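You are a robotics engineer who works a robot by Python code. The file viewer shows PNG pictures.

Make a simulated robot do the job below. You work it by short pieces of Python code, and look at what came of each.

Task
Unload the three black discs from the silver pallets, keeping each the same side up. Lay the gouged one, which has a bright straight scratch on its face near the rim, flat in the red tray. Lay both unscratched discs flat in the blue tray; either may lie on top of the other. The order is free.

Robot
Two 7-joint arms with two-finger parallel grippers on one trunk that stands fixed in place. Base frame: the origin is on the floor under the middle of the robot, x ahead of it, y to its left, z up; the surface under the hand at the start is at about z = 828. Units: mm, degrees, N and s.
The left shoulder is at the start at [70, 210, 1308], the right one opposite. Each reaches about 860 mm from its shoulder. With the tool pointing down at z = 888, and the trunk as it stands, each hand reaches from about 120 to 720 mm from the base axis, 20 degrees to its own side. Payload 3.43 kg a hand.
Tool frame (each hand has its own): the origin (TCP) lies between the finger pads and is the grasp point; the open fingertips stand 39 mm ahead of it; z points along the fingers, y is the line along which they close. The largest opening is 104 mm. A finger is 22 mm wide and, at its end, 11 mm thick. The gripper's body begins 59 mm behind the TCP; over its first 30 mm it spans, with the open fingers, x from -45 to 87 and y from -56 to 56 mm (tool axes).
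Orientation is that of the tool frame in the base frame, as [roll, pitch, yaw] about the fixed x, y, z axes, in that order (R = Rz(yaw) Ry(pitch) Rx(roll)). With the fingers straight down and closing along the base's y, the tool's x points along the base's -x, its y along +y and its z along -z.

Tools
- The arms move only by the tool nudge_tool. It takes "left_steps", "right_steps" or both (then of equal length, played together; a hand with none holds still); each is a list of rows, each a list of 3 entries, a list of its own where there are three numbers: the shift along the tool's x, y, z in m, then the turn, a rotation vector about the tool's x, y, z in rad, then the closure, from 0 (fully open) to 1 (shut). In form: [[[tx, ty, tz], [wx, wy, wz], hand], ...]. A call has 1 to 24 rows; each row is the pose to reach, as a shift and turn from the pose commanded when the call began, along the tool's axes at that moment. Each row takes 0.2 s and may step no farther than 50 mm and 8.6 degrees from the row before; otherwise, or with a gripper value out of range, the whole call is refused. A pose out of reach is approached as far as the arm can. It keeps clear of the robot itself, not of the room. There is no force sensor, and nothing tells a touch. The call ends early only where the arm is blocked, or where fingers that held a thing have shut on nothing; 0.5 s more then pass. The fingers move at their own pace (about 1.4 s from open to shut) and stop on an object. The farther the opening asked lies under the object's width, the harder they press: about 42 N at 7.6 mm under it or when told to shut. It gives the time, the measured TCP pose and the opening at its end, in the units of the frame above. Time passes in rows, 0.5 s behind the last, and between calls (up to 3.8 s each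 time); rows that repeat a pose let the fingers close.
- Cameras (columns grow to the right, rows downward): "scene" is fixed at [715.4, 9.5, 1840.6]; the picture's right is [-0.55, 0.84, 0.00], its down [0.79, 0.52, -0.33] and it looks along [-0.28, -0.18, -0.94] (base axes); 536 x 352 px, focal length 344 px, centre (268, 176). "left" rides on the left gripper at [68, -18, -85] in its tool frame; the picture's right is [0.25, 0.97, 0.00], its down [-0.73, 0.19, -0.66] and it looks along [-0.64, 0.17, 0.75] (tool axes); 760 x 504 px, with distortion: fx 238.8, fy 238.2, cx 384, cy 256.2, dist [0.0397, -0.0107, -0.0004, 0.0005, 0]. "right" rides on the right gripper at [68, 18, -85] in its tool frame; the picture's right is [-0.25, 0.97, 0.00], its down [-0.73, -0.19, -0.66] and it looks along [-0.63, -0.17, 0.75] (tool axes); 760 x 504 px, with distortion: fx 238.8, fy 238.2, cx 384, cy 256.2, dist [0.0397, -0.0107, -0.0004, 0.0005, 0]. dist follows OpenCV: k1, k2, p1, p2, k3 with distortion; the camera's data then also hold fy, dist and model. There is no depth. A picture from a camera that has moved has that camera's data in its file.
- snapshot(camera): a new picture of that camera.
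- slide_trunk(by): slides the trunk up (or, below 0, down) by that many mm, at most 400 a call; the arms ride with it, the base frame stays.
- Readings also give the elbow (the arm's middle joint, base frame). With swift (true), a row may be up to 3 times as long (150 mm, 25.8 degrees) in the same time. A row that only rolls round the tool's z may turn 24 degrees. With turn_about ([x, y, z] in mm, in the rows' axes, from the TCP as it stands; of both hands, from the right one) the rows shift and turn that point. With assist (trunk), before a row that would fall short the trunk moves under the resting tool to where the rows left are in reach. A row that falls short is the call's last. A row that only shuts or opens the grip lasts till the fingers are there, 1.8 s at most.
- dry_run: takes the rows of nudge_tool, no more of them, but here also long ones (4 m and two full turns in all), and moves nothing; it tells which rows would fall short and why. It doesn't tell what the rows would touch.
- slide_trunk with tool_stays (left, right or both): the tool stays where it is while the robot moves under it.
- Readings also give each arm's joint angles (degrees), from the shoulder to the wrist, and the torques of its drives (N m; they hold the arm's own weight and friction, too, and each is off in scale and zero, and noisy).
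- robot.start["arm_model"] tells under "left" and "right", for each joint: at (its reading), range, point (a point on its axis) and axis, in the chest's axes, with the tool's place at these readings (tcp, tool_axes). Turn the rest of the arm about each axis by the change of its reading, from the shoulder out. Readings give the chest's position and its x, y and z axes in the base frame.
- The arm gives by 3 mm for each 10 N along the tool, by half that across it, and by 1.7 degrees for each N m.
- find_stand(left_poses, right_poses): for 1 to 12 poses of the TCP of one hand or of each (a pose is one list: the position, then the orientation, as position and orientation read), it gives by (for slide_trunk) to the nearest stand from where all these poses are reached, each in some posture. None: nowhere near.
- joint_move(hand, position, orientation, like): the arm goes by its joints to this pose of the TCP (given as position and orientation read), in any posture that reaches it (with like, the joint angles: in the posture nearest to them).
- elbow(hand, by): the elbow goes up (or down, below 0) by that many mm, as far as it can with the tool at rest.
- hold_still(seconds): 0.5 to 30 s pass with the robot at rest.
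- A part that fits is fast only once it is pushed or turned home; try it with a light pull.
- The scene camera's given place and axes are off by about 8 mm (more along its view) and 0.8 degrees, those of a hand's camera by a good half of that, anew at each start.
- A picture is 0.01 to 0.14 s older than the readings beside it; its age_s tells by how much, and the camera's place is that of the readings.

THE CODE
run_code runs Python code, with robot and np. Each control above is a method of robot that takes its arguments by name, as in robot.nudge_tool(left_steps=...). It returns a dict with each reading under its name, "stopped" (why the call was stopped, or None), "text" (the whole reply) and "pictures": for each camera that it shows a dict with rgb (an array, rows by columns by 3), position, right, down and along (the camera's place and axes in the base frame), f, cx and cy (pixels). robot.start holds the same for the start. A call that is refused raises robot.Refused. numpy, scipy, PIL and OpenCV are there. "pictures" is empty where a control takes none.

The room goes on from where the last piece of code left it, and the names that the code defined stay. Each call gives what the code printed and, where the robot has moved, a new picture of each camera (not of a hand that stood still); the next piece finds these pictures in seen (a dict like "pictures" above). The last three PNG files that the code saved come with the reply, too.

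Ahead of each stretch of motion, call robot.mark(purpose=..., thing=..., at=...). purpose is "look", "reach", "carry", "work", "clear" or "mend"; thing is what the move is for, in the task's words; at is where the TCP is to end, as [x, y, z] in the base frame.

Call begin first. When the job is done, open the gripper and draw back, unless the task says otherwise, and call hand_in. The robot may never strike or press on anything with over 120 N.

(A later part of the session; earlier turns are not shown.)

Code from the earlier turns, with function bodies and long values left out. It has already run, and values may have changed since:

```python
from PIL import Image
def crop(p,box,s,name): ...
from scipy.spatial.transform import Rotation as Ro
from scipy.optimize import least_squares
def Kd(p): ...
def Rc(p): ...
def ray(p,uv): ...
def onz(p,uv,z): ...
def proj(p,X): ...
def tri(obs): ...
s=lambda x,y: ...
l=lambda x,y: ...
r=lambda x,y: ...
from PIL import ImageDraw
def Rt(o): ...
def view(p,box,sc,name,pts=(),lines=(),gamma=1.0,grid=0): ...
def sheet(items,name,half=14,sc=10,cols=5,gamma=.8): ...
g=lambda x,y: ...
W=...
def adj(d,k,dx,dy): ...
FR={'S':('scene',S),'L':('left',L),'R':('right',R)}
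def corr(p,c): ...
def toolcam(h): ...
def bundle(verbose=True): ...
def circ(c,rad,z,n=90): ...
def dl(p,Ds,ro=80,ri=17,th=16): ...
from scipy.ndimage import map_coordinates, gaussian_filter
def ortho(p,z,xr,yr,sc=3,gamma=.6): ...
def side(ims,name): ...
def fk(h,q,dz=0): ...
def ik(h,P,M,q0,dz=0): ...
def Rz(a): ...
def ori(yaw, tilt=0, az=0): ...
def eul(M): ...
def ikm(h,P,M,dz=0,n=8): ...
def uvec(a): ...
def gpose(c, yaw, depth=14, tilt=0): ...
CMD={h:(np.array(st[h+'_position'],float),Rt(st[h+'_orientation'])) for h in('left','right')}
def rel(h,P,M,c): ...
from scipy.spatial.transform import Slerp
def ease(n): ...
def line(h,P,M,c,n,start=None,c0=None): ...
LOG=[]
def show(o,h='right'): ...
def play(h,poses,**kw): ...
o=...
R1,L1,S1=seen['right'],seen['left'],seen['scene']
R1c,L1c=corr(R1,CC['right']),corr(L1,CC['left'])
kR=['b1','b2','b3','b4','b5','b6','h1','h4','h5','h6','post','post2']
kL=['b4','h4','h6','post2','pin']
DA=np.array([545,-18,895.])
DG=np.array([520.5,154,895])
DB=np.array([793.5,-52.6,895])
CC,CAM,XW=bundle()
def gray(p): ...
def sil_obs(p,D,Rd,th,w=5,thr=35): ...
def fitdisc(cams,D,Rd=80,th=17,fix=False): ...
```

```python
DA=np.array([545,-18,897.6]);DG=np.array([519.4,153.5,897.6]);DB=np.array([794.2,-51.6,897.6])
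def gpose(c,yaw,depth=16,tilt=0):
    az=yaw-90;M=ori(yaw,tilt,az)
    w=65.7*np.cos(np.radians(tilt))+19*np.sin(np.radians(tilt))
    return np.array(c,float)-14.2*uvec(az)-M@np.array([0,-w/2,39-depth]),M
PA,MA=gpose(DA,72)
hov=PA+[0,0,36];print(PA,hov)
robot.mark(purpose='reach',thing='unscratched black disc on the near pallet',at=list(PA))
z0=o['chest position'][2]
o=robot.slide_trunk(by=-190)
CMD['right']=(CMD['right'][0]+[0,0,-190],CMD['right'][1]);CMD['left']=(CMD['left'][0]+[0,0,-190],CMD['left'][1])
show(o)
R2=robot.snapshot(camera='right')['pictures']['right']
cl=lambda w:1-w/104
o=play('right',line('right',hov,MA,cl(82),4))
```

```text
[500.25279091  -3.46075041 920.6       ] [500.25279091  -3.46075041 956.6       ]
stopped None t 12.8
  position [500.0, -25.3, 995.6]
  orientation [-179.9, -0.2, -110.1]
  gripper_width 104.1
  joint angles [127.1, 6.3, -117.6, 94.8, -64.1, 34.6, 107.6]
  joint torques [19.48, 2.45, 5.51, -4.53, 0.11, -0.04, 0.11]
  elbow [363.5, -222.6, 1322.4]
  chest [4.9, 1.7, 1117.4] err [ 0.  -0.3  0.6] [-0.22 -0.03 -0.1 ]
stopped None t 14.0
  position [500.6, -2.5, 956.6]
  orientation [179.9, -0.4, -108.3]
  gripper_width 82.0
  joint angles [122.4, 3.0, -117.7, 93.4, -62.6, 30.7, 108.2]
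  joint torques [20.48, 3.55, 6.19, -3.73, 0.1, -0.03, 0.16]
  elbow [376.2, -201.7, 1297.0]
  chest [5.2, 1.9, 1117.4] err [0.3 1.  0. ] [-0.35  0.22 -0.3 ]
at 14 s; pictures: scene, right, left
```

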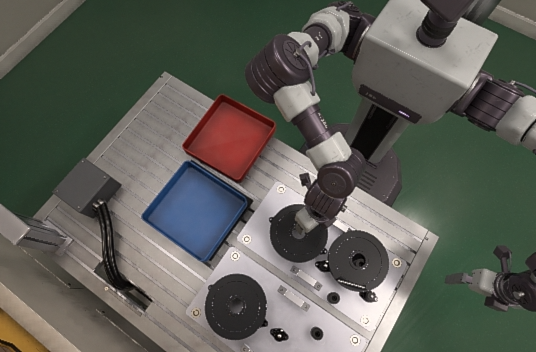

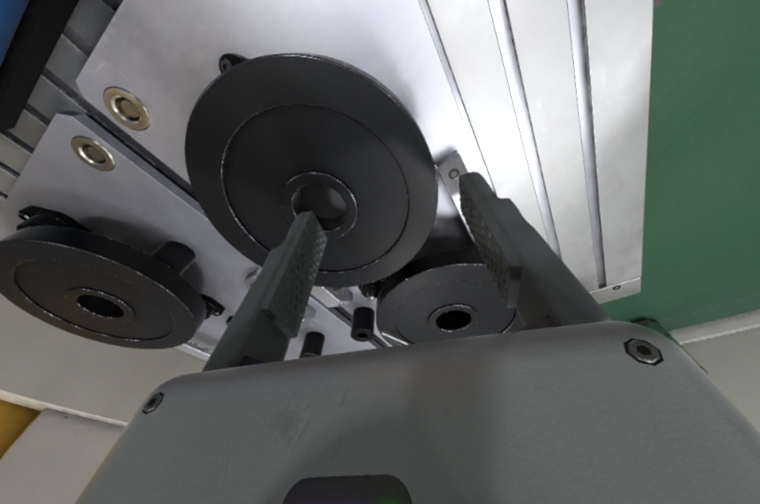

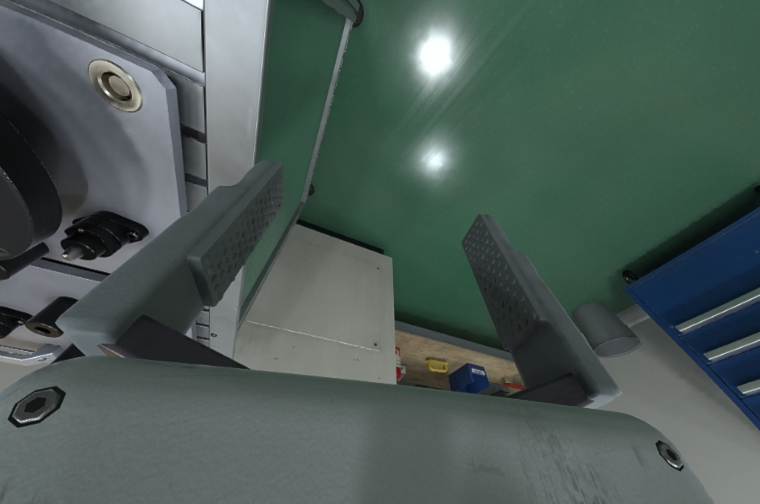

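```python
def fingers(p,o,w=None):
    T=np.array(o['right_position']);M=Rt(o['right_orientation']);w=w or o['right_gripper_width']
    q=corr(toolcam('right'),CC['right'])
    return [proj(q,np.array([[10.4,w/2*sy,-28.6],[10.5,w/2*sy,39],[-10.5,w/2*sy,39],[-10.4,w/2*sy,-28.6]])) for sy in(-1,1)]
R3=seen['right'];R3c=corr(R3,CC['right']);R2c=corr(R2,CC['right'])
view(R3c,(170,30,560,350),4.5,'a.png',lines=dl(R3c,[DA,DG],80,18,20)+fingers(R3c,o),gamma=.6)
fitdisc([R3c],DA,80,20,True);fitdisc([R2c],DA,80,20,True)
fitdisc([R3c,R2c]+[CAM[k] for k in('S','L','R','R1')],DA,80,20)
fitdisc([R3c,R2c]+[CAM[k] for k in('S','L','R','R1')],DB,80,20)
for tilt in(12,14,16,18,20):
    P,M=gpose(DB,102.4,15,tilt)
    print(tilt,P.round(1),robot.dry_run(right_steps=[rel('right',(620,-275,990),ori(45),.2),rel('right',P-M[:,2]*40,M,.2),rel('right',P,M,.2),rel('right',P+[0,0,30],M,.2)])['text'])
```

```text
[545.6 -15.9 897.9  80.   20. ] [88] rms 0.1
[545.  -17.2 897.2  80.   20. ] [104] rms 0.1
[544.8 -17.7 898.7  79.5  21.8] [69, 106, 158, 119, 37, 139] rms 0.21
[794.  -51.1 898.2  79.4  19.9] [74, 78, 170, 90, 47, 107] rms 0.21
12 [742.9 -62.9 914. ] right hand would fall short: row 2, 3, 4 (row 2: joint 3 at its end (1 is at the shoulder); short by 46.0 mm and 11.0 degrees; another posture of the arm reaches the last pose; with assist the robot looks for a place from which the rows are in reach)
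14 [742.3 -63.  912.6] right hand would fall short: row 2, 3, 4 (row 2: joint 3 at its end (1 is at the shoulder); short by 12.0 mm and 3.0 degrees; another posture of the arm reaches the last pose; with assist the robot looks for a place from which the rows are in reach)
16 [741.8 -63.1 911.2] right hand would fall short: row 4 (row 4: joint 3 at its end (1 is at the shoulder); short by 20.0 mm and 0.0 degrees; another posture of the arm reaches the last pose; with assist the robot looks for a place from which the rows are in reach)
18 [741.3 -63.2 909.9] every row is in reach
20 [741.  -63.3 908.5] every row is in reach
at 14 s; pictures: scene, a.png
```

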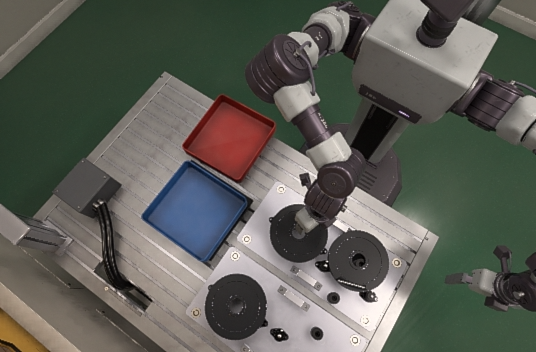

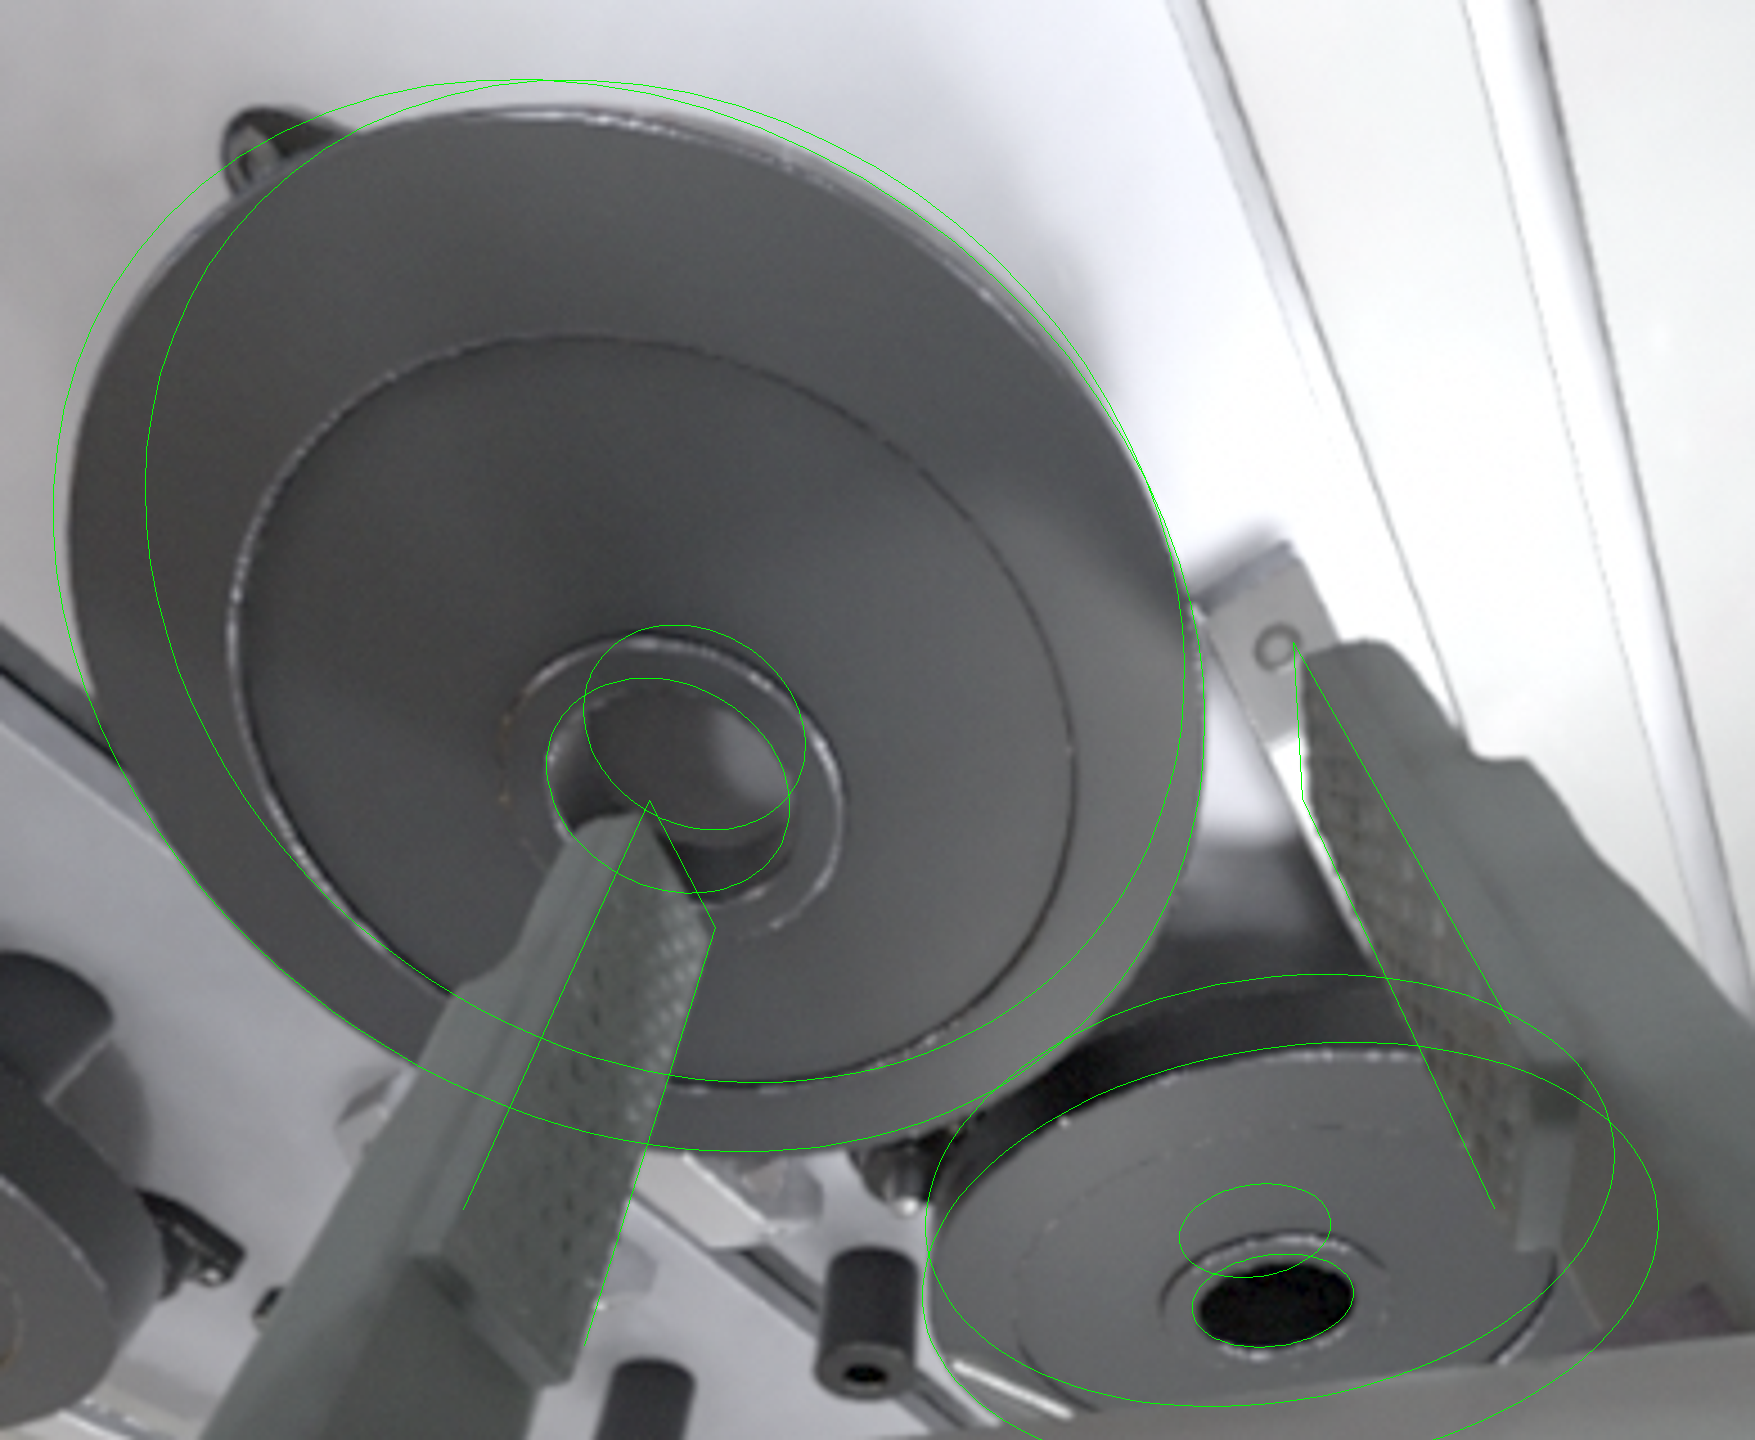

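```python
TC=corr(toolcam('right'),CC['right'])
def fitpads(ob):
    def f(x):
        o=[]
        for k,uv in ob.items():
            sg=[1 if ch=='+' else -1 for ch in k[1:]]
            o+=list(proj(TC,[10.5*sg[0],x[0]/2*sg[1],(39 if k[0]=='t' else -28.6)+x[1]])-uv)
        return o
    so=least_squares(f,[80,0]);print('w,dz',so.x.round(2),np.round(so.fun,1))
v=lambda x,y:(170+x/4.5-.5,30+y/4.5-.5)
fitpads({'t+-':v(644,816),'t--':v(712,945),'b+-':v(446,1255),'b--':v(572,1385),'t++':v(1302,652),'t-+':v(1310,815)})
def camat(p,P,M):
    q=dict(p);q['position']=np.array(P)+M@TC['position'];q['right'],q['down'],q['along']=(M@Rc(TC)).T;return q
x=fitdisc([camat(R3,*CMD['right'])],DA,80,20,True)
x=fitdisc([camat(R3,o['right_position'],Rt(o['right_orientation']))],DA,80,20,True)
x=fitdisc([camat(R2,[500,-25,995],ori(70))],DA,80,20,True)
print(R3c['position'],camat(R3,*CMD['right'])['position'],camat(R3,o['right_position'],Rt(o['right_orientation']))['position'])
o2=robot.snapshot(camera='right');print(o2['text'])
view(seen['left'],(0,60,260,360),4.5,'a.png',gamma=.5)
view(R3,(180,140,680,400),3.5,'b.png',gamma=.5)
```

```text
w,dz [81.82 -4.24] [-0.2  0.2 -0.4 -0.  -0.4 -1.   0.1  0.4 -0.3  1.3 -0.1  0.1]
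[545.6 -16.8 897.   80.   20. ] [86] rms 0.1
[545.6 -16.7 896.7  80.   20. ] [86] rms 0.1
[545.8 -16.6 895.8  80.   20. ] [103] rms 0.1
[ 463.06346586  -60.3349925  1043.80805246] [ 462.87787431  -62.65476355 1042.31110503] [ 463.24618036  -60.97460999 1042.81265134]
taken
at 14 s; pictures: a.png, b.png
```

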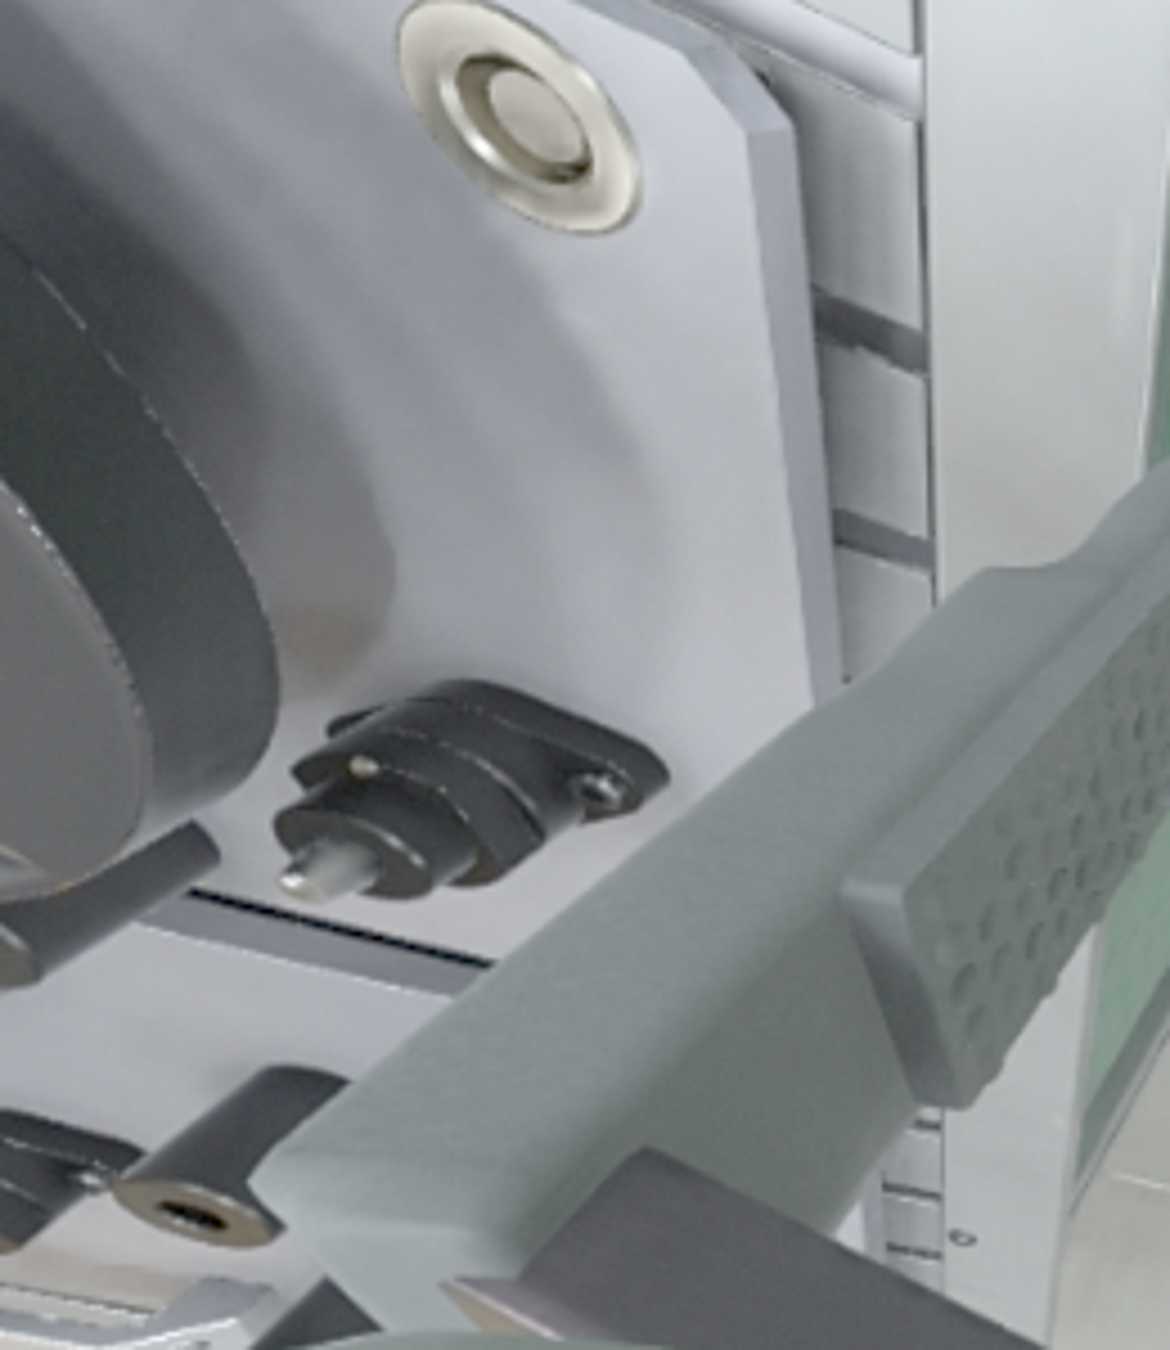

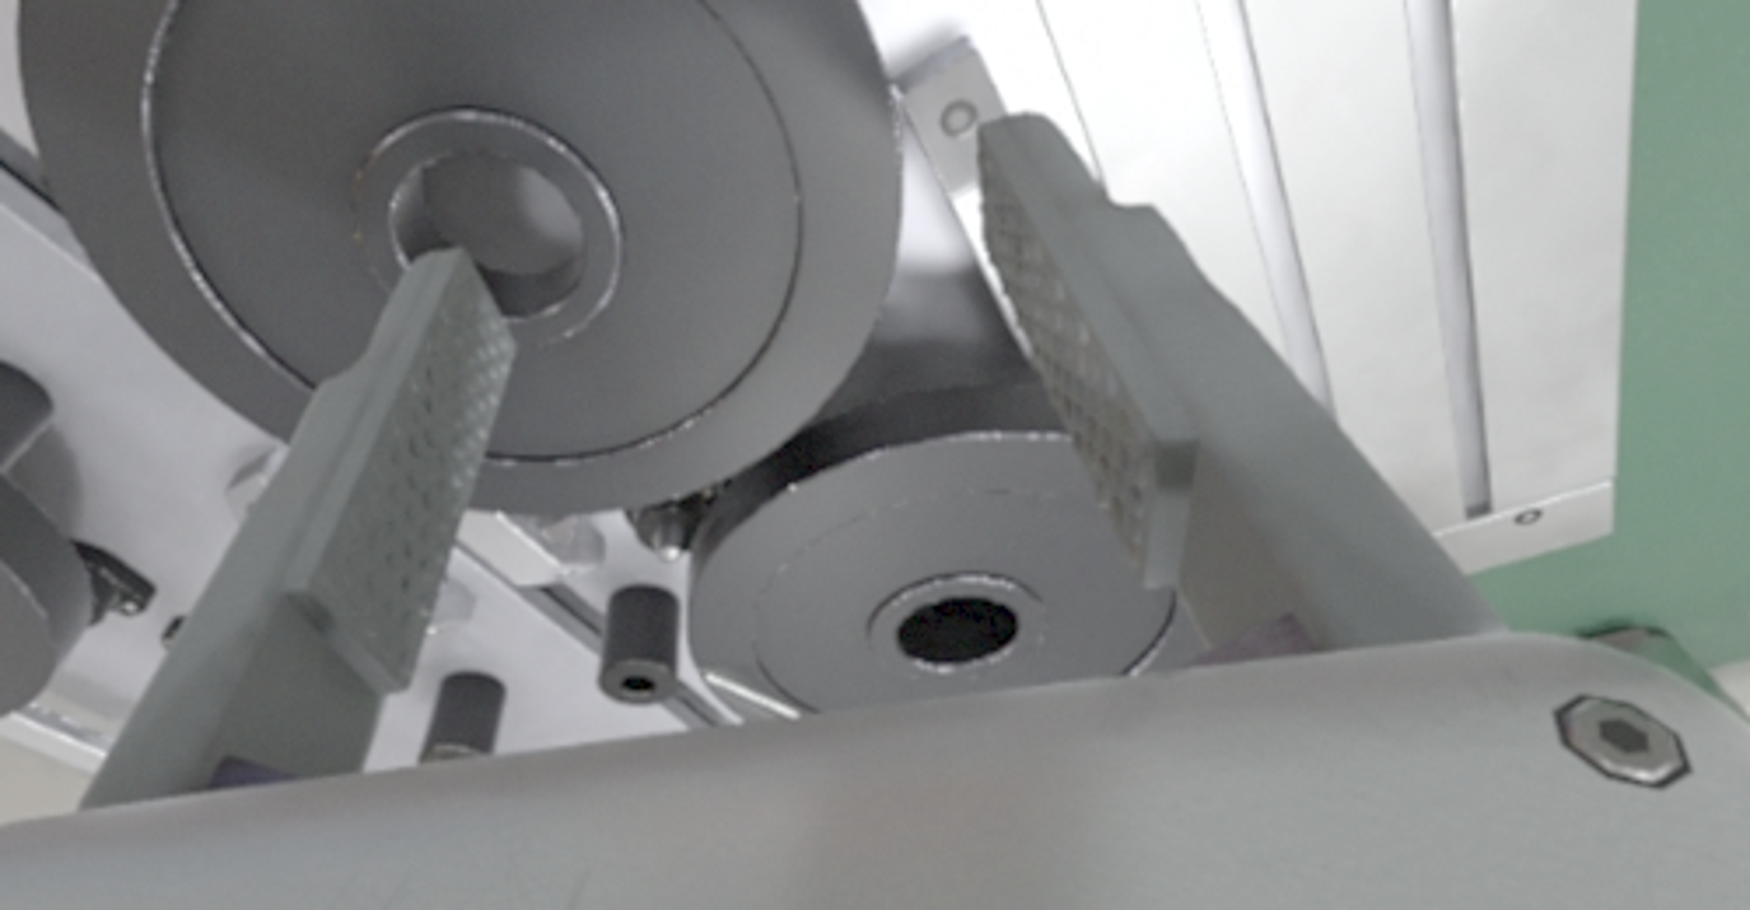

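```python
tipz=lambda w:39-.185*(104-w)
def gpose(c,yaw,depth=15.5,tilt=0):
    az=yaw-90;M=ori(yaw,tilt,az)
    w=65.5*np.cos(np.radians(tilt))+19*np.sin(np.radians(tilt))
    return np.array(c,float)-14.4*uvec(az)-M@np.array([0,-w/2,tipz(w)-depth]),M
DA=np.array([545.5,-16.9,897.3])
PA,MA=gpose(DA,72);print(PA)
robot.mark(purpose='reach',thing='unscratched black disc on the near pallet',at=list(PA))
o=play('right',line('right',PA,MA,cl(82),5))
if not o['stopped'] and abs(o['right_position'][2]-PA[2])<2.5:
    o=play('right',[(PA,MA,1.0)])
    Rg=robot.snapshot(camera='right')['pictures']['right']
    if 59<o['right_gripper_width']<69:
        robot.mark(purpose='carry',thing='unscratched black disc to the blue tray',at=[622,-273,888])
        o=play('right',line('right',PA+[0,0,50],MA,1.0,5))
```

```text
[500.65768526  -2.32984872 913.6775    ]
stopped None t 15.4
  position [500.0, -1.1, 913.6]
  orientation [179.9, -0.4, -108.3]
  gripper_width 82.0
  joint angles [117.8, 2.3, -119.9, 94.0, -59.8, 25.8, 109.4]
  joint torques [21.4, 2.93, 6.14, -3.61, 0.05, -0.01, 0.1]
  elbow [393.2, -197.8, 1271.0]
  chest [5.1, 2.0, 1117.7] err [-0.7  1.2 -0.1] [-0.35  0.22 -0.3 ]
stopped None t 16.3
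  position [499.3, -2.3, 913.2]
  orientation [-179.8, -0.3, -108.3]
  gripper_width 65.8
  joint angles [117.9, 2.5, -119.7, 94.4, -59.9, 25.5, 109.6]
  joint torques [20.8, 2.47, 5.9, -3.9, 0.32, -0.03, 0.1]
  elbow [394.2, -201.2, 1271.3]
  chest [4.8, 1.7, 1117.7] err [-1.4  0.  -0.5] [-0.35 -0.1  -0.3 ]
stopped None t 18.6
  position [500.1, -1.3, 964.3]
  orientation [179.8, -0.1, -108.2]
  gripper_width 65.8
  joint angles [122.9, 3.3, -117.0, 93.1, -63.1, 31.4, 107.7]
  joint torques [24.79, 3.97, 7.45, -5.4, -0.12, -0.41, 0.2]
  elbow [376.0, -202.1, 1300.4]
  chest [5.3, 2.6, 1118.1] err [-0.6  1.   0.6] [-0.03  0.22 -0.2 ]
at 19 s; pictures: scene, right
```

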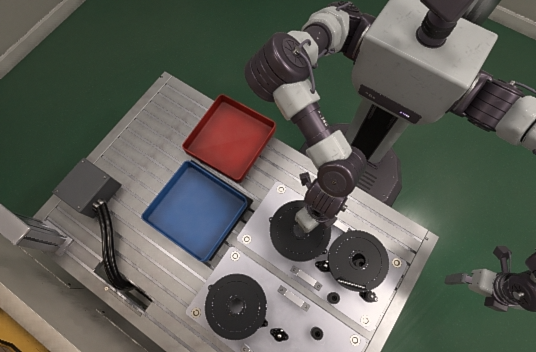

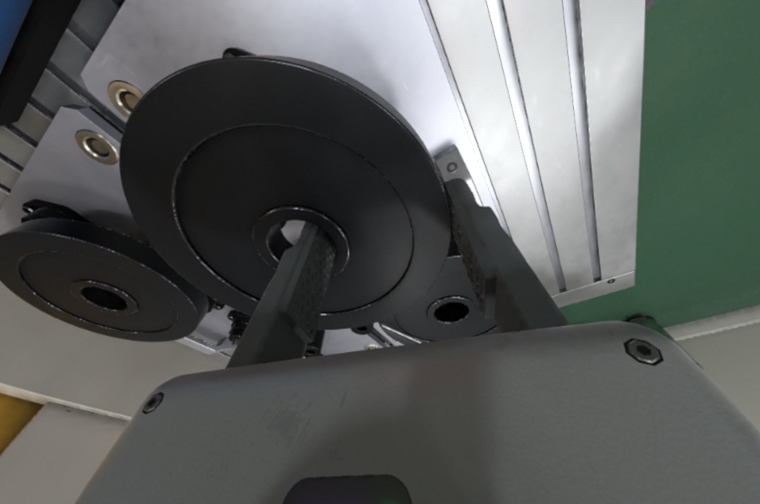

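```python
R4=seen['right']
fitdisc([camat(Rg,PA,MA)],DA,80,20,True);xh=fitdisc([camat(R4,PA,MA)],DA,80,20,True)
a=(gray(Rg)/255)**.5*255;b=(gray(R4)/255)**.5*255
Image.fromarray(np.dstack([a,b,b]).astype('uint8')).crop((100,30,520,360)).resize((1260,990),Image.BICUBIC).save('a.png')
side([ortho(c,850,(520,800),(-450,-170),2.2,.9) for c in (CAM['R1'],CAM['L'],CAM['R'])],'b.png')
view(R1,(20,0,310,140),6,'c.png')
```

```text
[546.3 -16.  897.1  80.   20. ] [86] rms 0.11
[546.3 -16.  897.   80.   20. ] [57] rms 0.18
at 19 s; pictures: a.png, b.png, c.png
```

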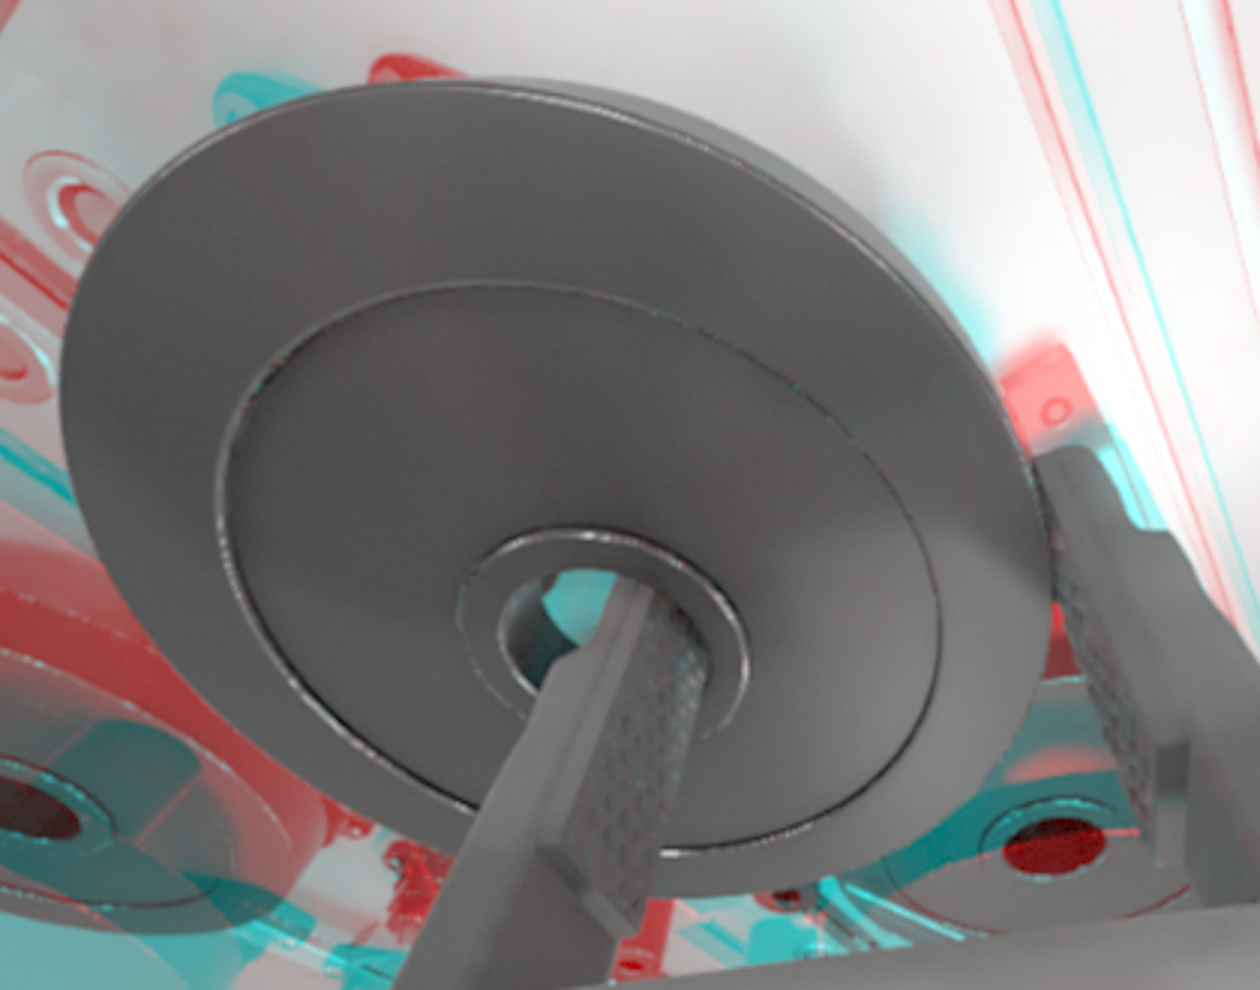

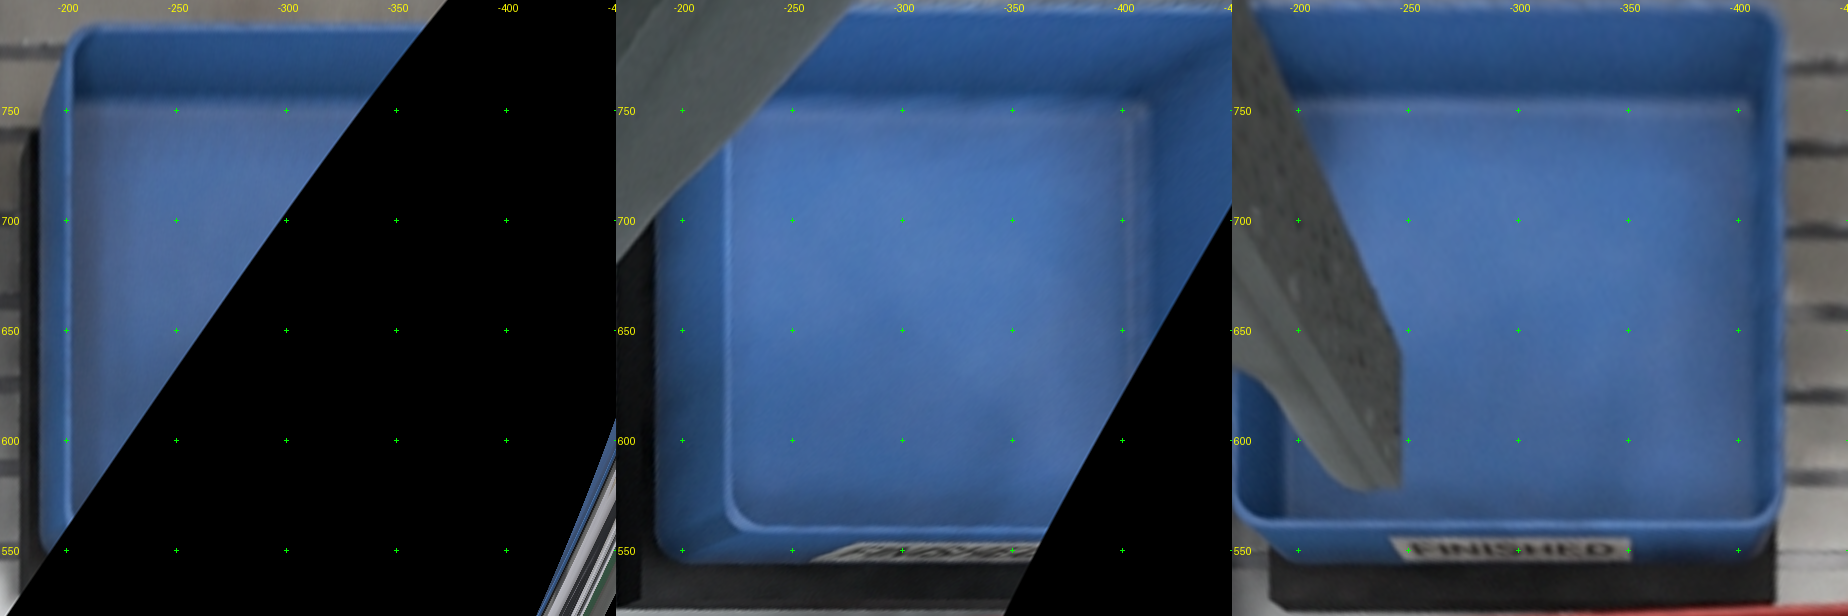

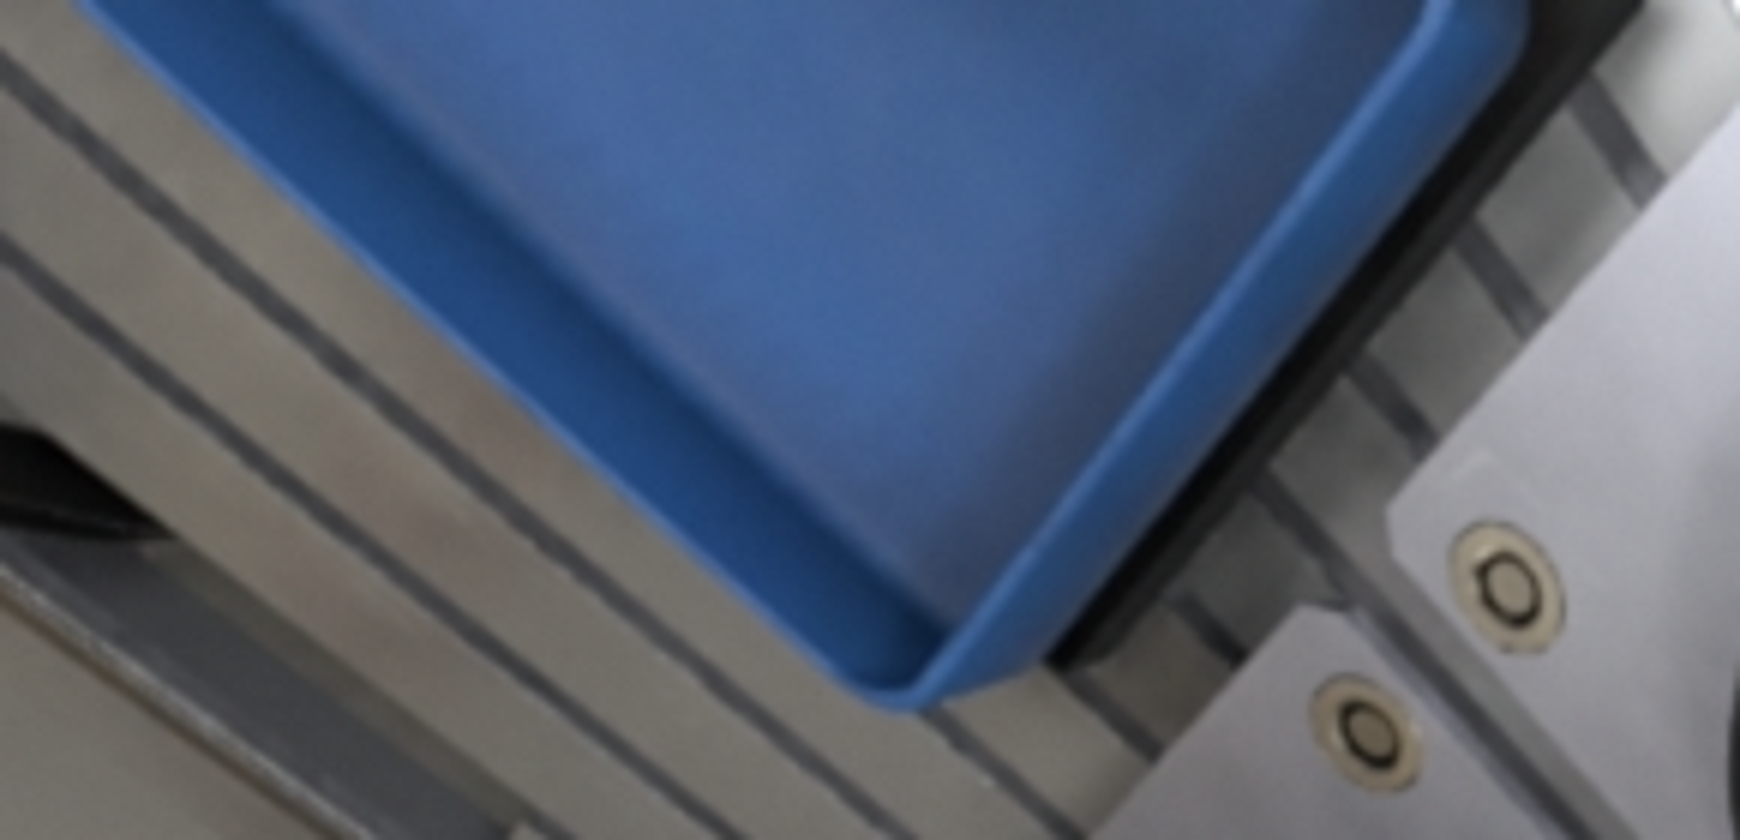

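```python
def path(h,wps,n,rad=25,wrot=3.0):
    # wps: (P,M,c) from the commanded pose on; corners rounded; eased in time
    pts=[(CMD[h][0],CMD[h][1],wps[0][2])]+list(wps)
    d=[0]
    for a,b in zip(pts,pts[1:]):
        d.append(d[-1]+max(np.linalg.norm(np.array(b[0])-a[0]),wrot*np.degrees(Ro.from_matrix(a[1].T@b[1]).magnitude()),1e-3)*(b[3] if len(b)>3 else 1))
    d=np.array(d);m0=CMD[h][1]
    V=np.array([np.r_[p[0],Ro.from_matrix(m0.T@p[1]).as_rotvec(),p[2]] for p in pts])
    out=[]
    for t in ease(n)*d[-1]:
        w=max(min(rad,t,d[-1]-t),0);ss=np.linspace(t-w,t+w,21)
        v=np.array([np.interp(ss,d,V[:,j]).mean() for j in range(7)])
        out.append((v[:3],m0@Ro.from_rotvec(v[3:6]).as_matrix(),float(np.clip(v[6],0,1))))
    return out
inA=MA.T@(xh[:3]-PA);print(inA)
MAp=ori(48);cA=np.array([656,-306,869.])
PAp=cA-MAp@inA;print(PAp)
robot.mark(purpose='carry',thing='unscratched black disc to the blue tray',at=list(PAp))
ps=path('right',[(np.r_[PAp[:2],960],MAp,1),(PAp+[0,0,22],MAp,1,1.6)],13,rad=30)
print([p[0].round().tolist() for p in ps])
o=play('right',ps)
```

```text
[ -1.09734908 -47.66983143  16.64257711]
[ 619.84014158 -274.91814608  885.64257711]
[[506.0, -15.0, 964.0], [517.0, -40.0, 963.0], [531.0, -71.0, 963.0], [544.0, -102.0, 962.0], [558.0, -133.0, 962.0], [572.0, -165.0, 961.0], [585.0, -196.0, 961.0], [599.0, -227.0, 961.0], [612.0, -257.0, 959.0], [619.0, -273.0, 949.0], [620.0, -275.0, 929.0], [620.0, -275.0, 915.0], [620.0, -275.0, 908.0]]
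stopped None t 21.6
  position [621.6, -275.4, 909.4]
  orientation [179.8, 0.3, -131.9]
  gripper_width 65.8
  joint angles [113.6, 23.2, -133.7, 66.8, -66.1, 32.8, 84.4]
  joint torques [28.95, -2.49, 6.03, -5.78, 0.12, -0.3, 0.09]
  elbow [384.3, -331.7, 1233.0]
  chest [4.6, 0.4, 1118.6] err [ 1.8 -0.5  1.8] [ 0.36 -0.05  0.1 ]
at 22 s; pictures: scene, right
```

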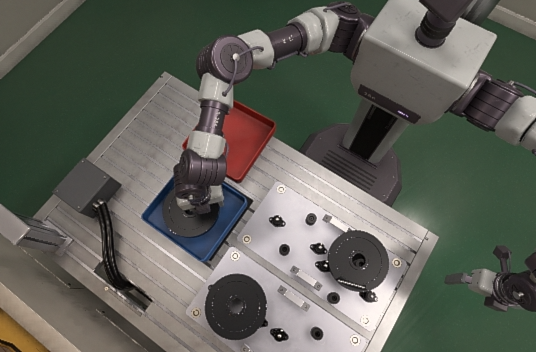

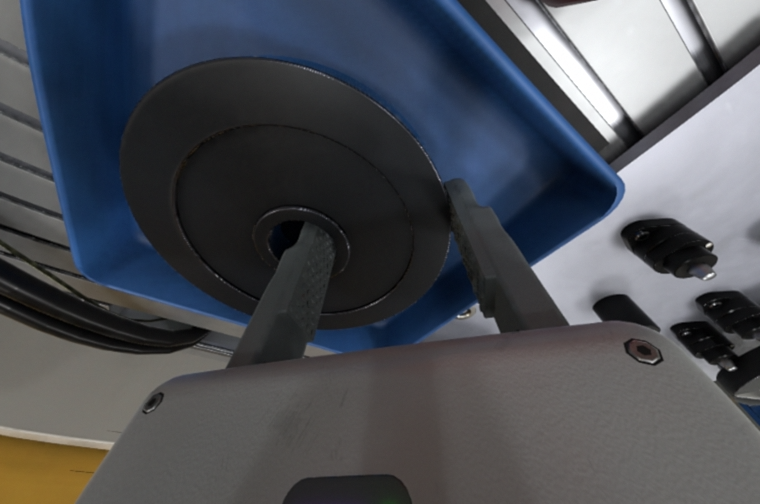

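```python
R5=seen['right'];R5c=camat(R5,o['right_position'],Rt(o['right_orientation']))
side([ortho(c,850,(520,800),(-450,-170),2.2,.6) for c in (R5c,CAM['S'],CAM['R'])],'a.png')
def prof(p,z,axis,rng_,other,ch=2):
    ss=np.arange(*rng_,1.0);acc=[]
    for t in np.linspace(*other,25):
        X=np.c_[ss,np.full(len(ss),t),np.full(len(ss),z)] if axis==0 else np.c_[np.full(len(ss),t),ss,np.full(len(ss),z)]
        uv=proj(p,X);acc.append(map_coordinates(np.asarray(p['rgb'])[...,ch].astype(float),[uv[:,1],uv[:,0]],order=1))
    return ss,np.mean(acc,0)
def plot(curves,name,W_=1500,H=260):
    im=Image.new('RGB',(W_,H*len(curves)),'white');d=ImageDraw.Draw(im)
    for j,cs in enumerate(curves):
        s0,s1=cs[0][1][0][0],cs[0][1][0][-1]
        for t in range(int(s0),int(s1)+1):
            if t%5==0:x=(t-s0)/(s1-s0)*W_;d.line([x,j*H,x,j*H+H],fill=(220,220,220));d.text((x,j*H+H-12),str(t),fill='black')
        for i,(lab,(ss,v)) in enumerate(cs):
            col=['red','green','blue','black','orange'][i];v=(v-v.min())/(np.ptp(v)+1e-6)
            d.line([((a-s0)/(s1-s0)*W_,j*H+H-20-b*(H-30)) for a,b in zip(ss,v)],fill=col,width=2);d.text((5,j*H+5+12*i),lab,fill=col)
    im.save(name)
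plot([[('R5',prof(R5c,850,1,(-425,-385),(600,640),0)),('L',prof(CAM['L'],850,1,(-425,-385),(680,730),0)),('R',prof(CAM['R'],850,1,(-425,-385),(600,720),0)),('S',prof(CAM['S'],850,1,(-425,-385),(600,720),0))],
[('R5',prof(R5c,850,0,(530,570),(-330,-250),0)),('S',prof(CAM['S'],850,0,(530,570),(-330,-250),0))],
[(k,prof(CAM[k],850,0,(735,775),(-320,-260),0)) for k in('R1','L','R','S')]],'b.png')
view(seen['scene'],(240,180,420,320),8,'c.png',gamma=.7)
```

```text
at 22 s; pictures: a.png, b.png, c.png
```

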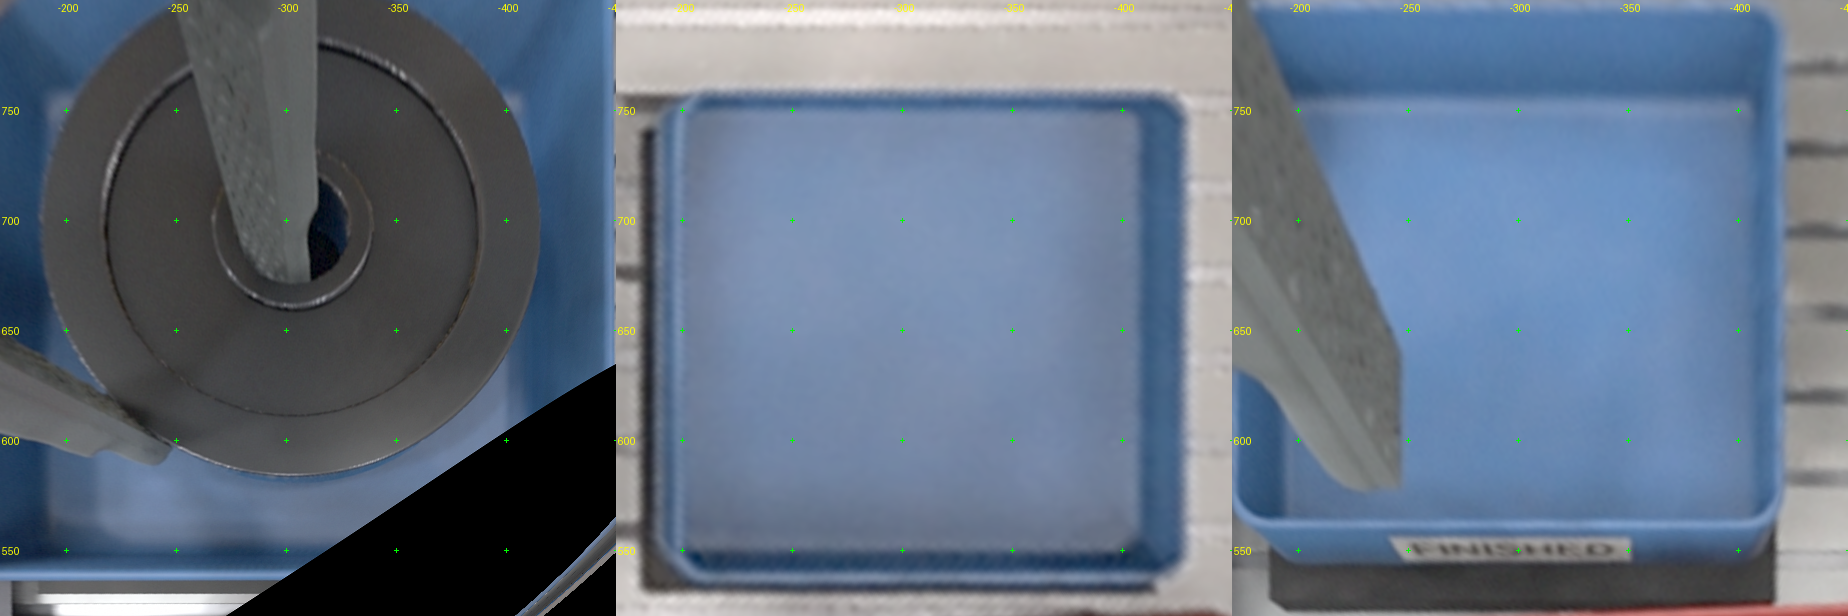

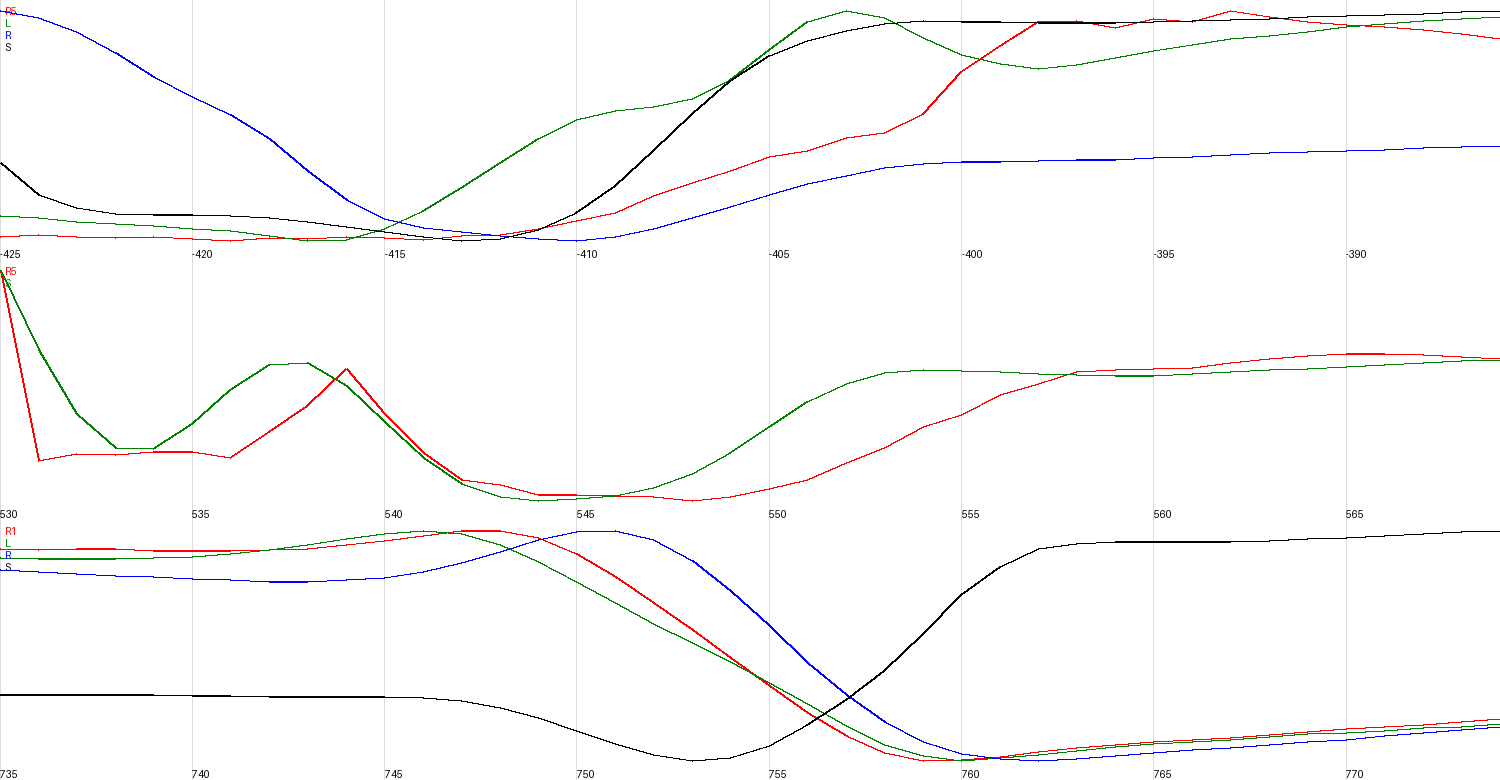

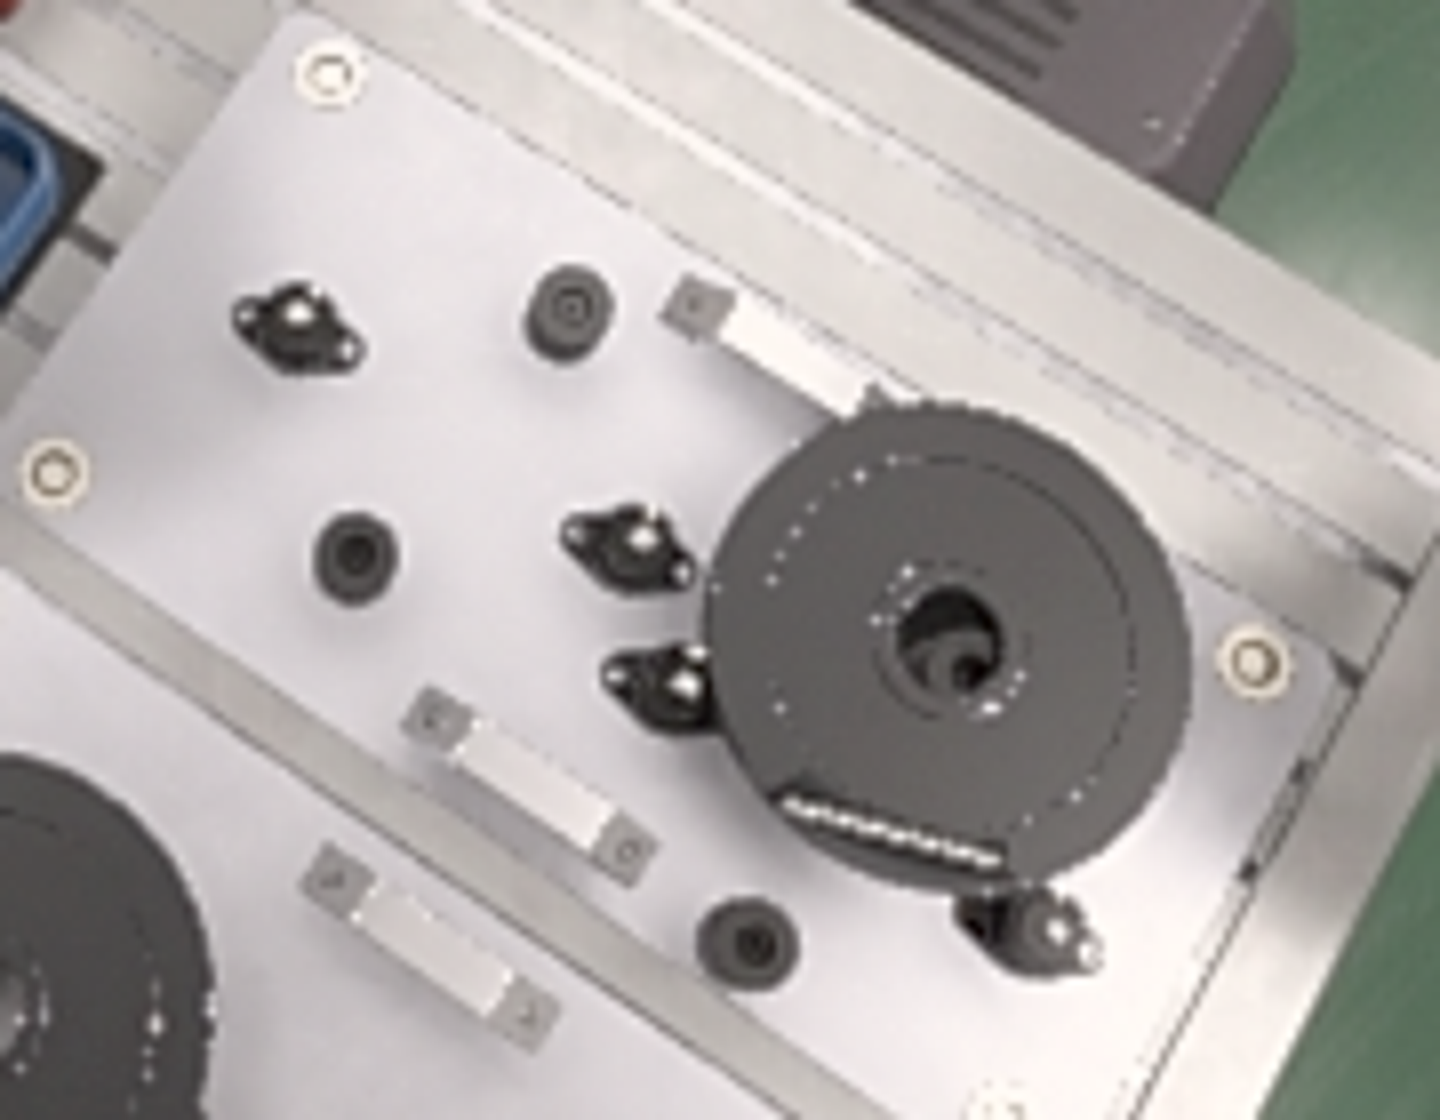

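```python
PAp[2]=884.0
o=play('right',line('right',PAp,MAp,1.0,5))
```

```text
stopped None t 22.9
  position [620.2, -276.4, 884.7]
  orientation [-179.7, 0.0, -132.0]
  gripper_width 65.8
  joint angles [109.8, 24.2, -129.5, 66.0, -68.1, 28.5, 83.1]
  joint torques [28.22, -1.79, 6.41, -5.03, 0.18, -0.09, 0.15]
  elbow [391.8, -332.9, 1209.1]
  chest [5.7, 0.1, 1117.1] err [ 0.4 -1.5  0.7] [-0.2  -0.22  0.  ]
at 23 s; pictures: scene, right
```

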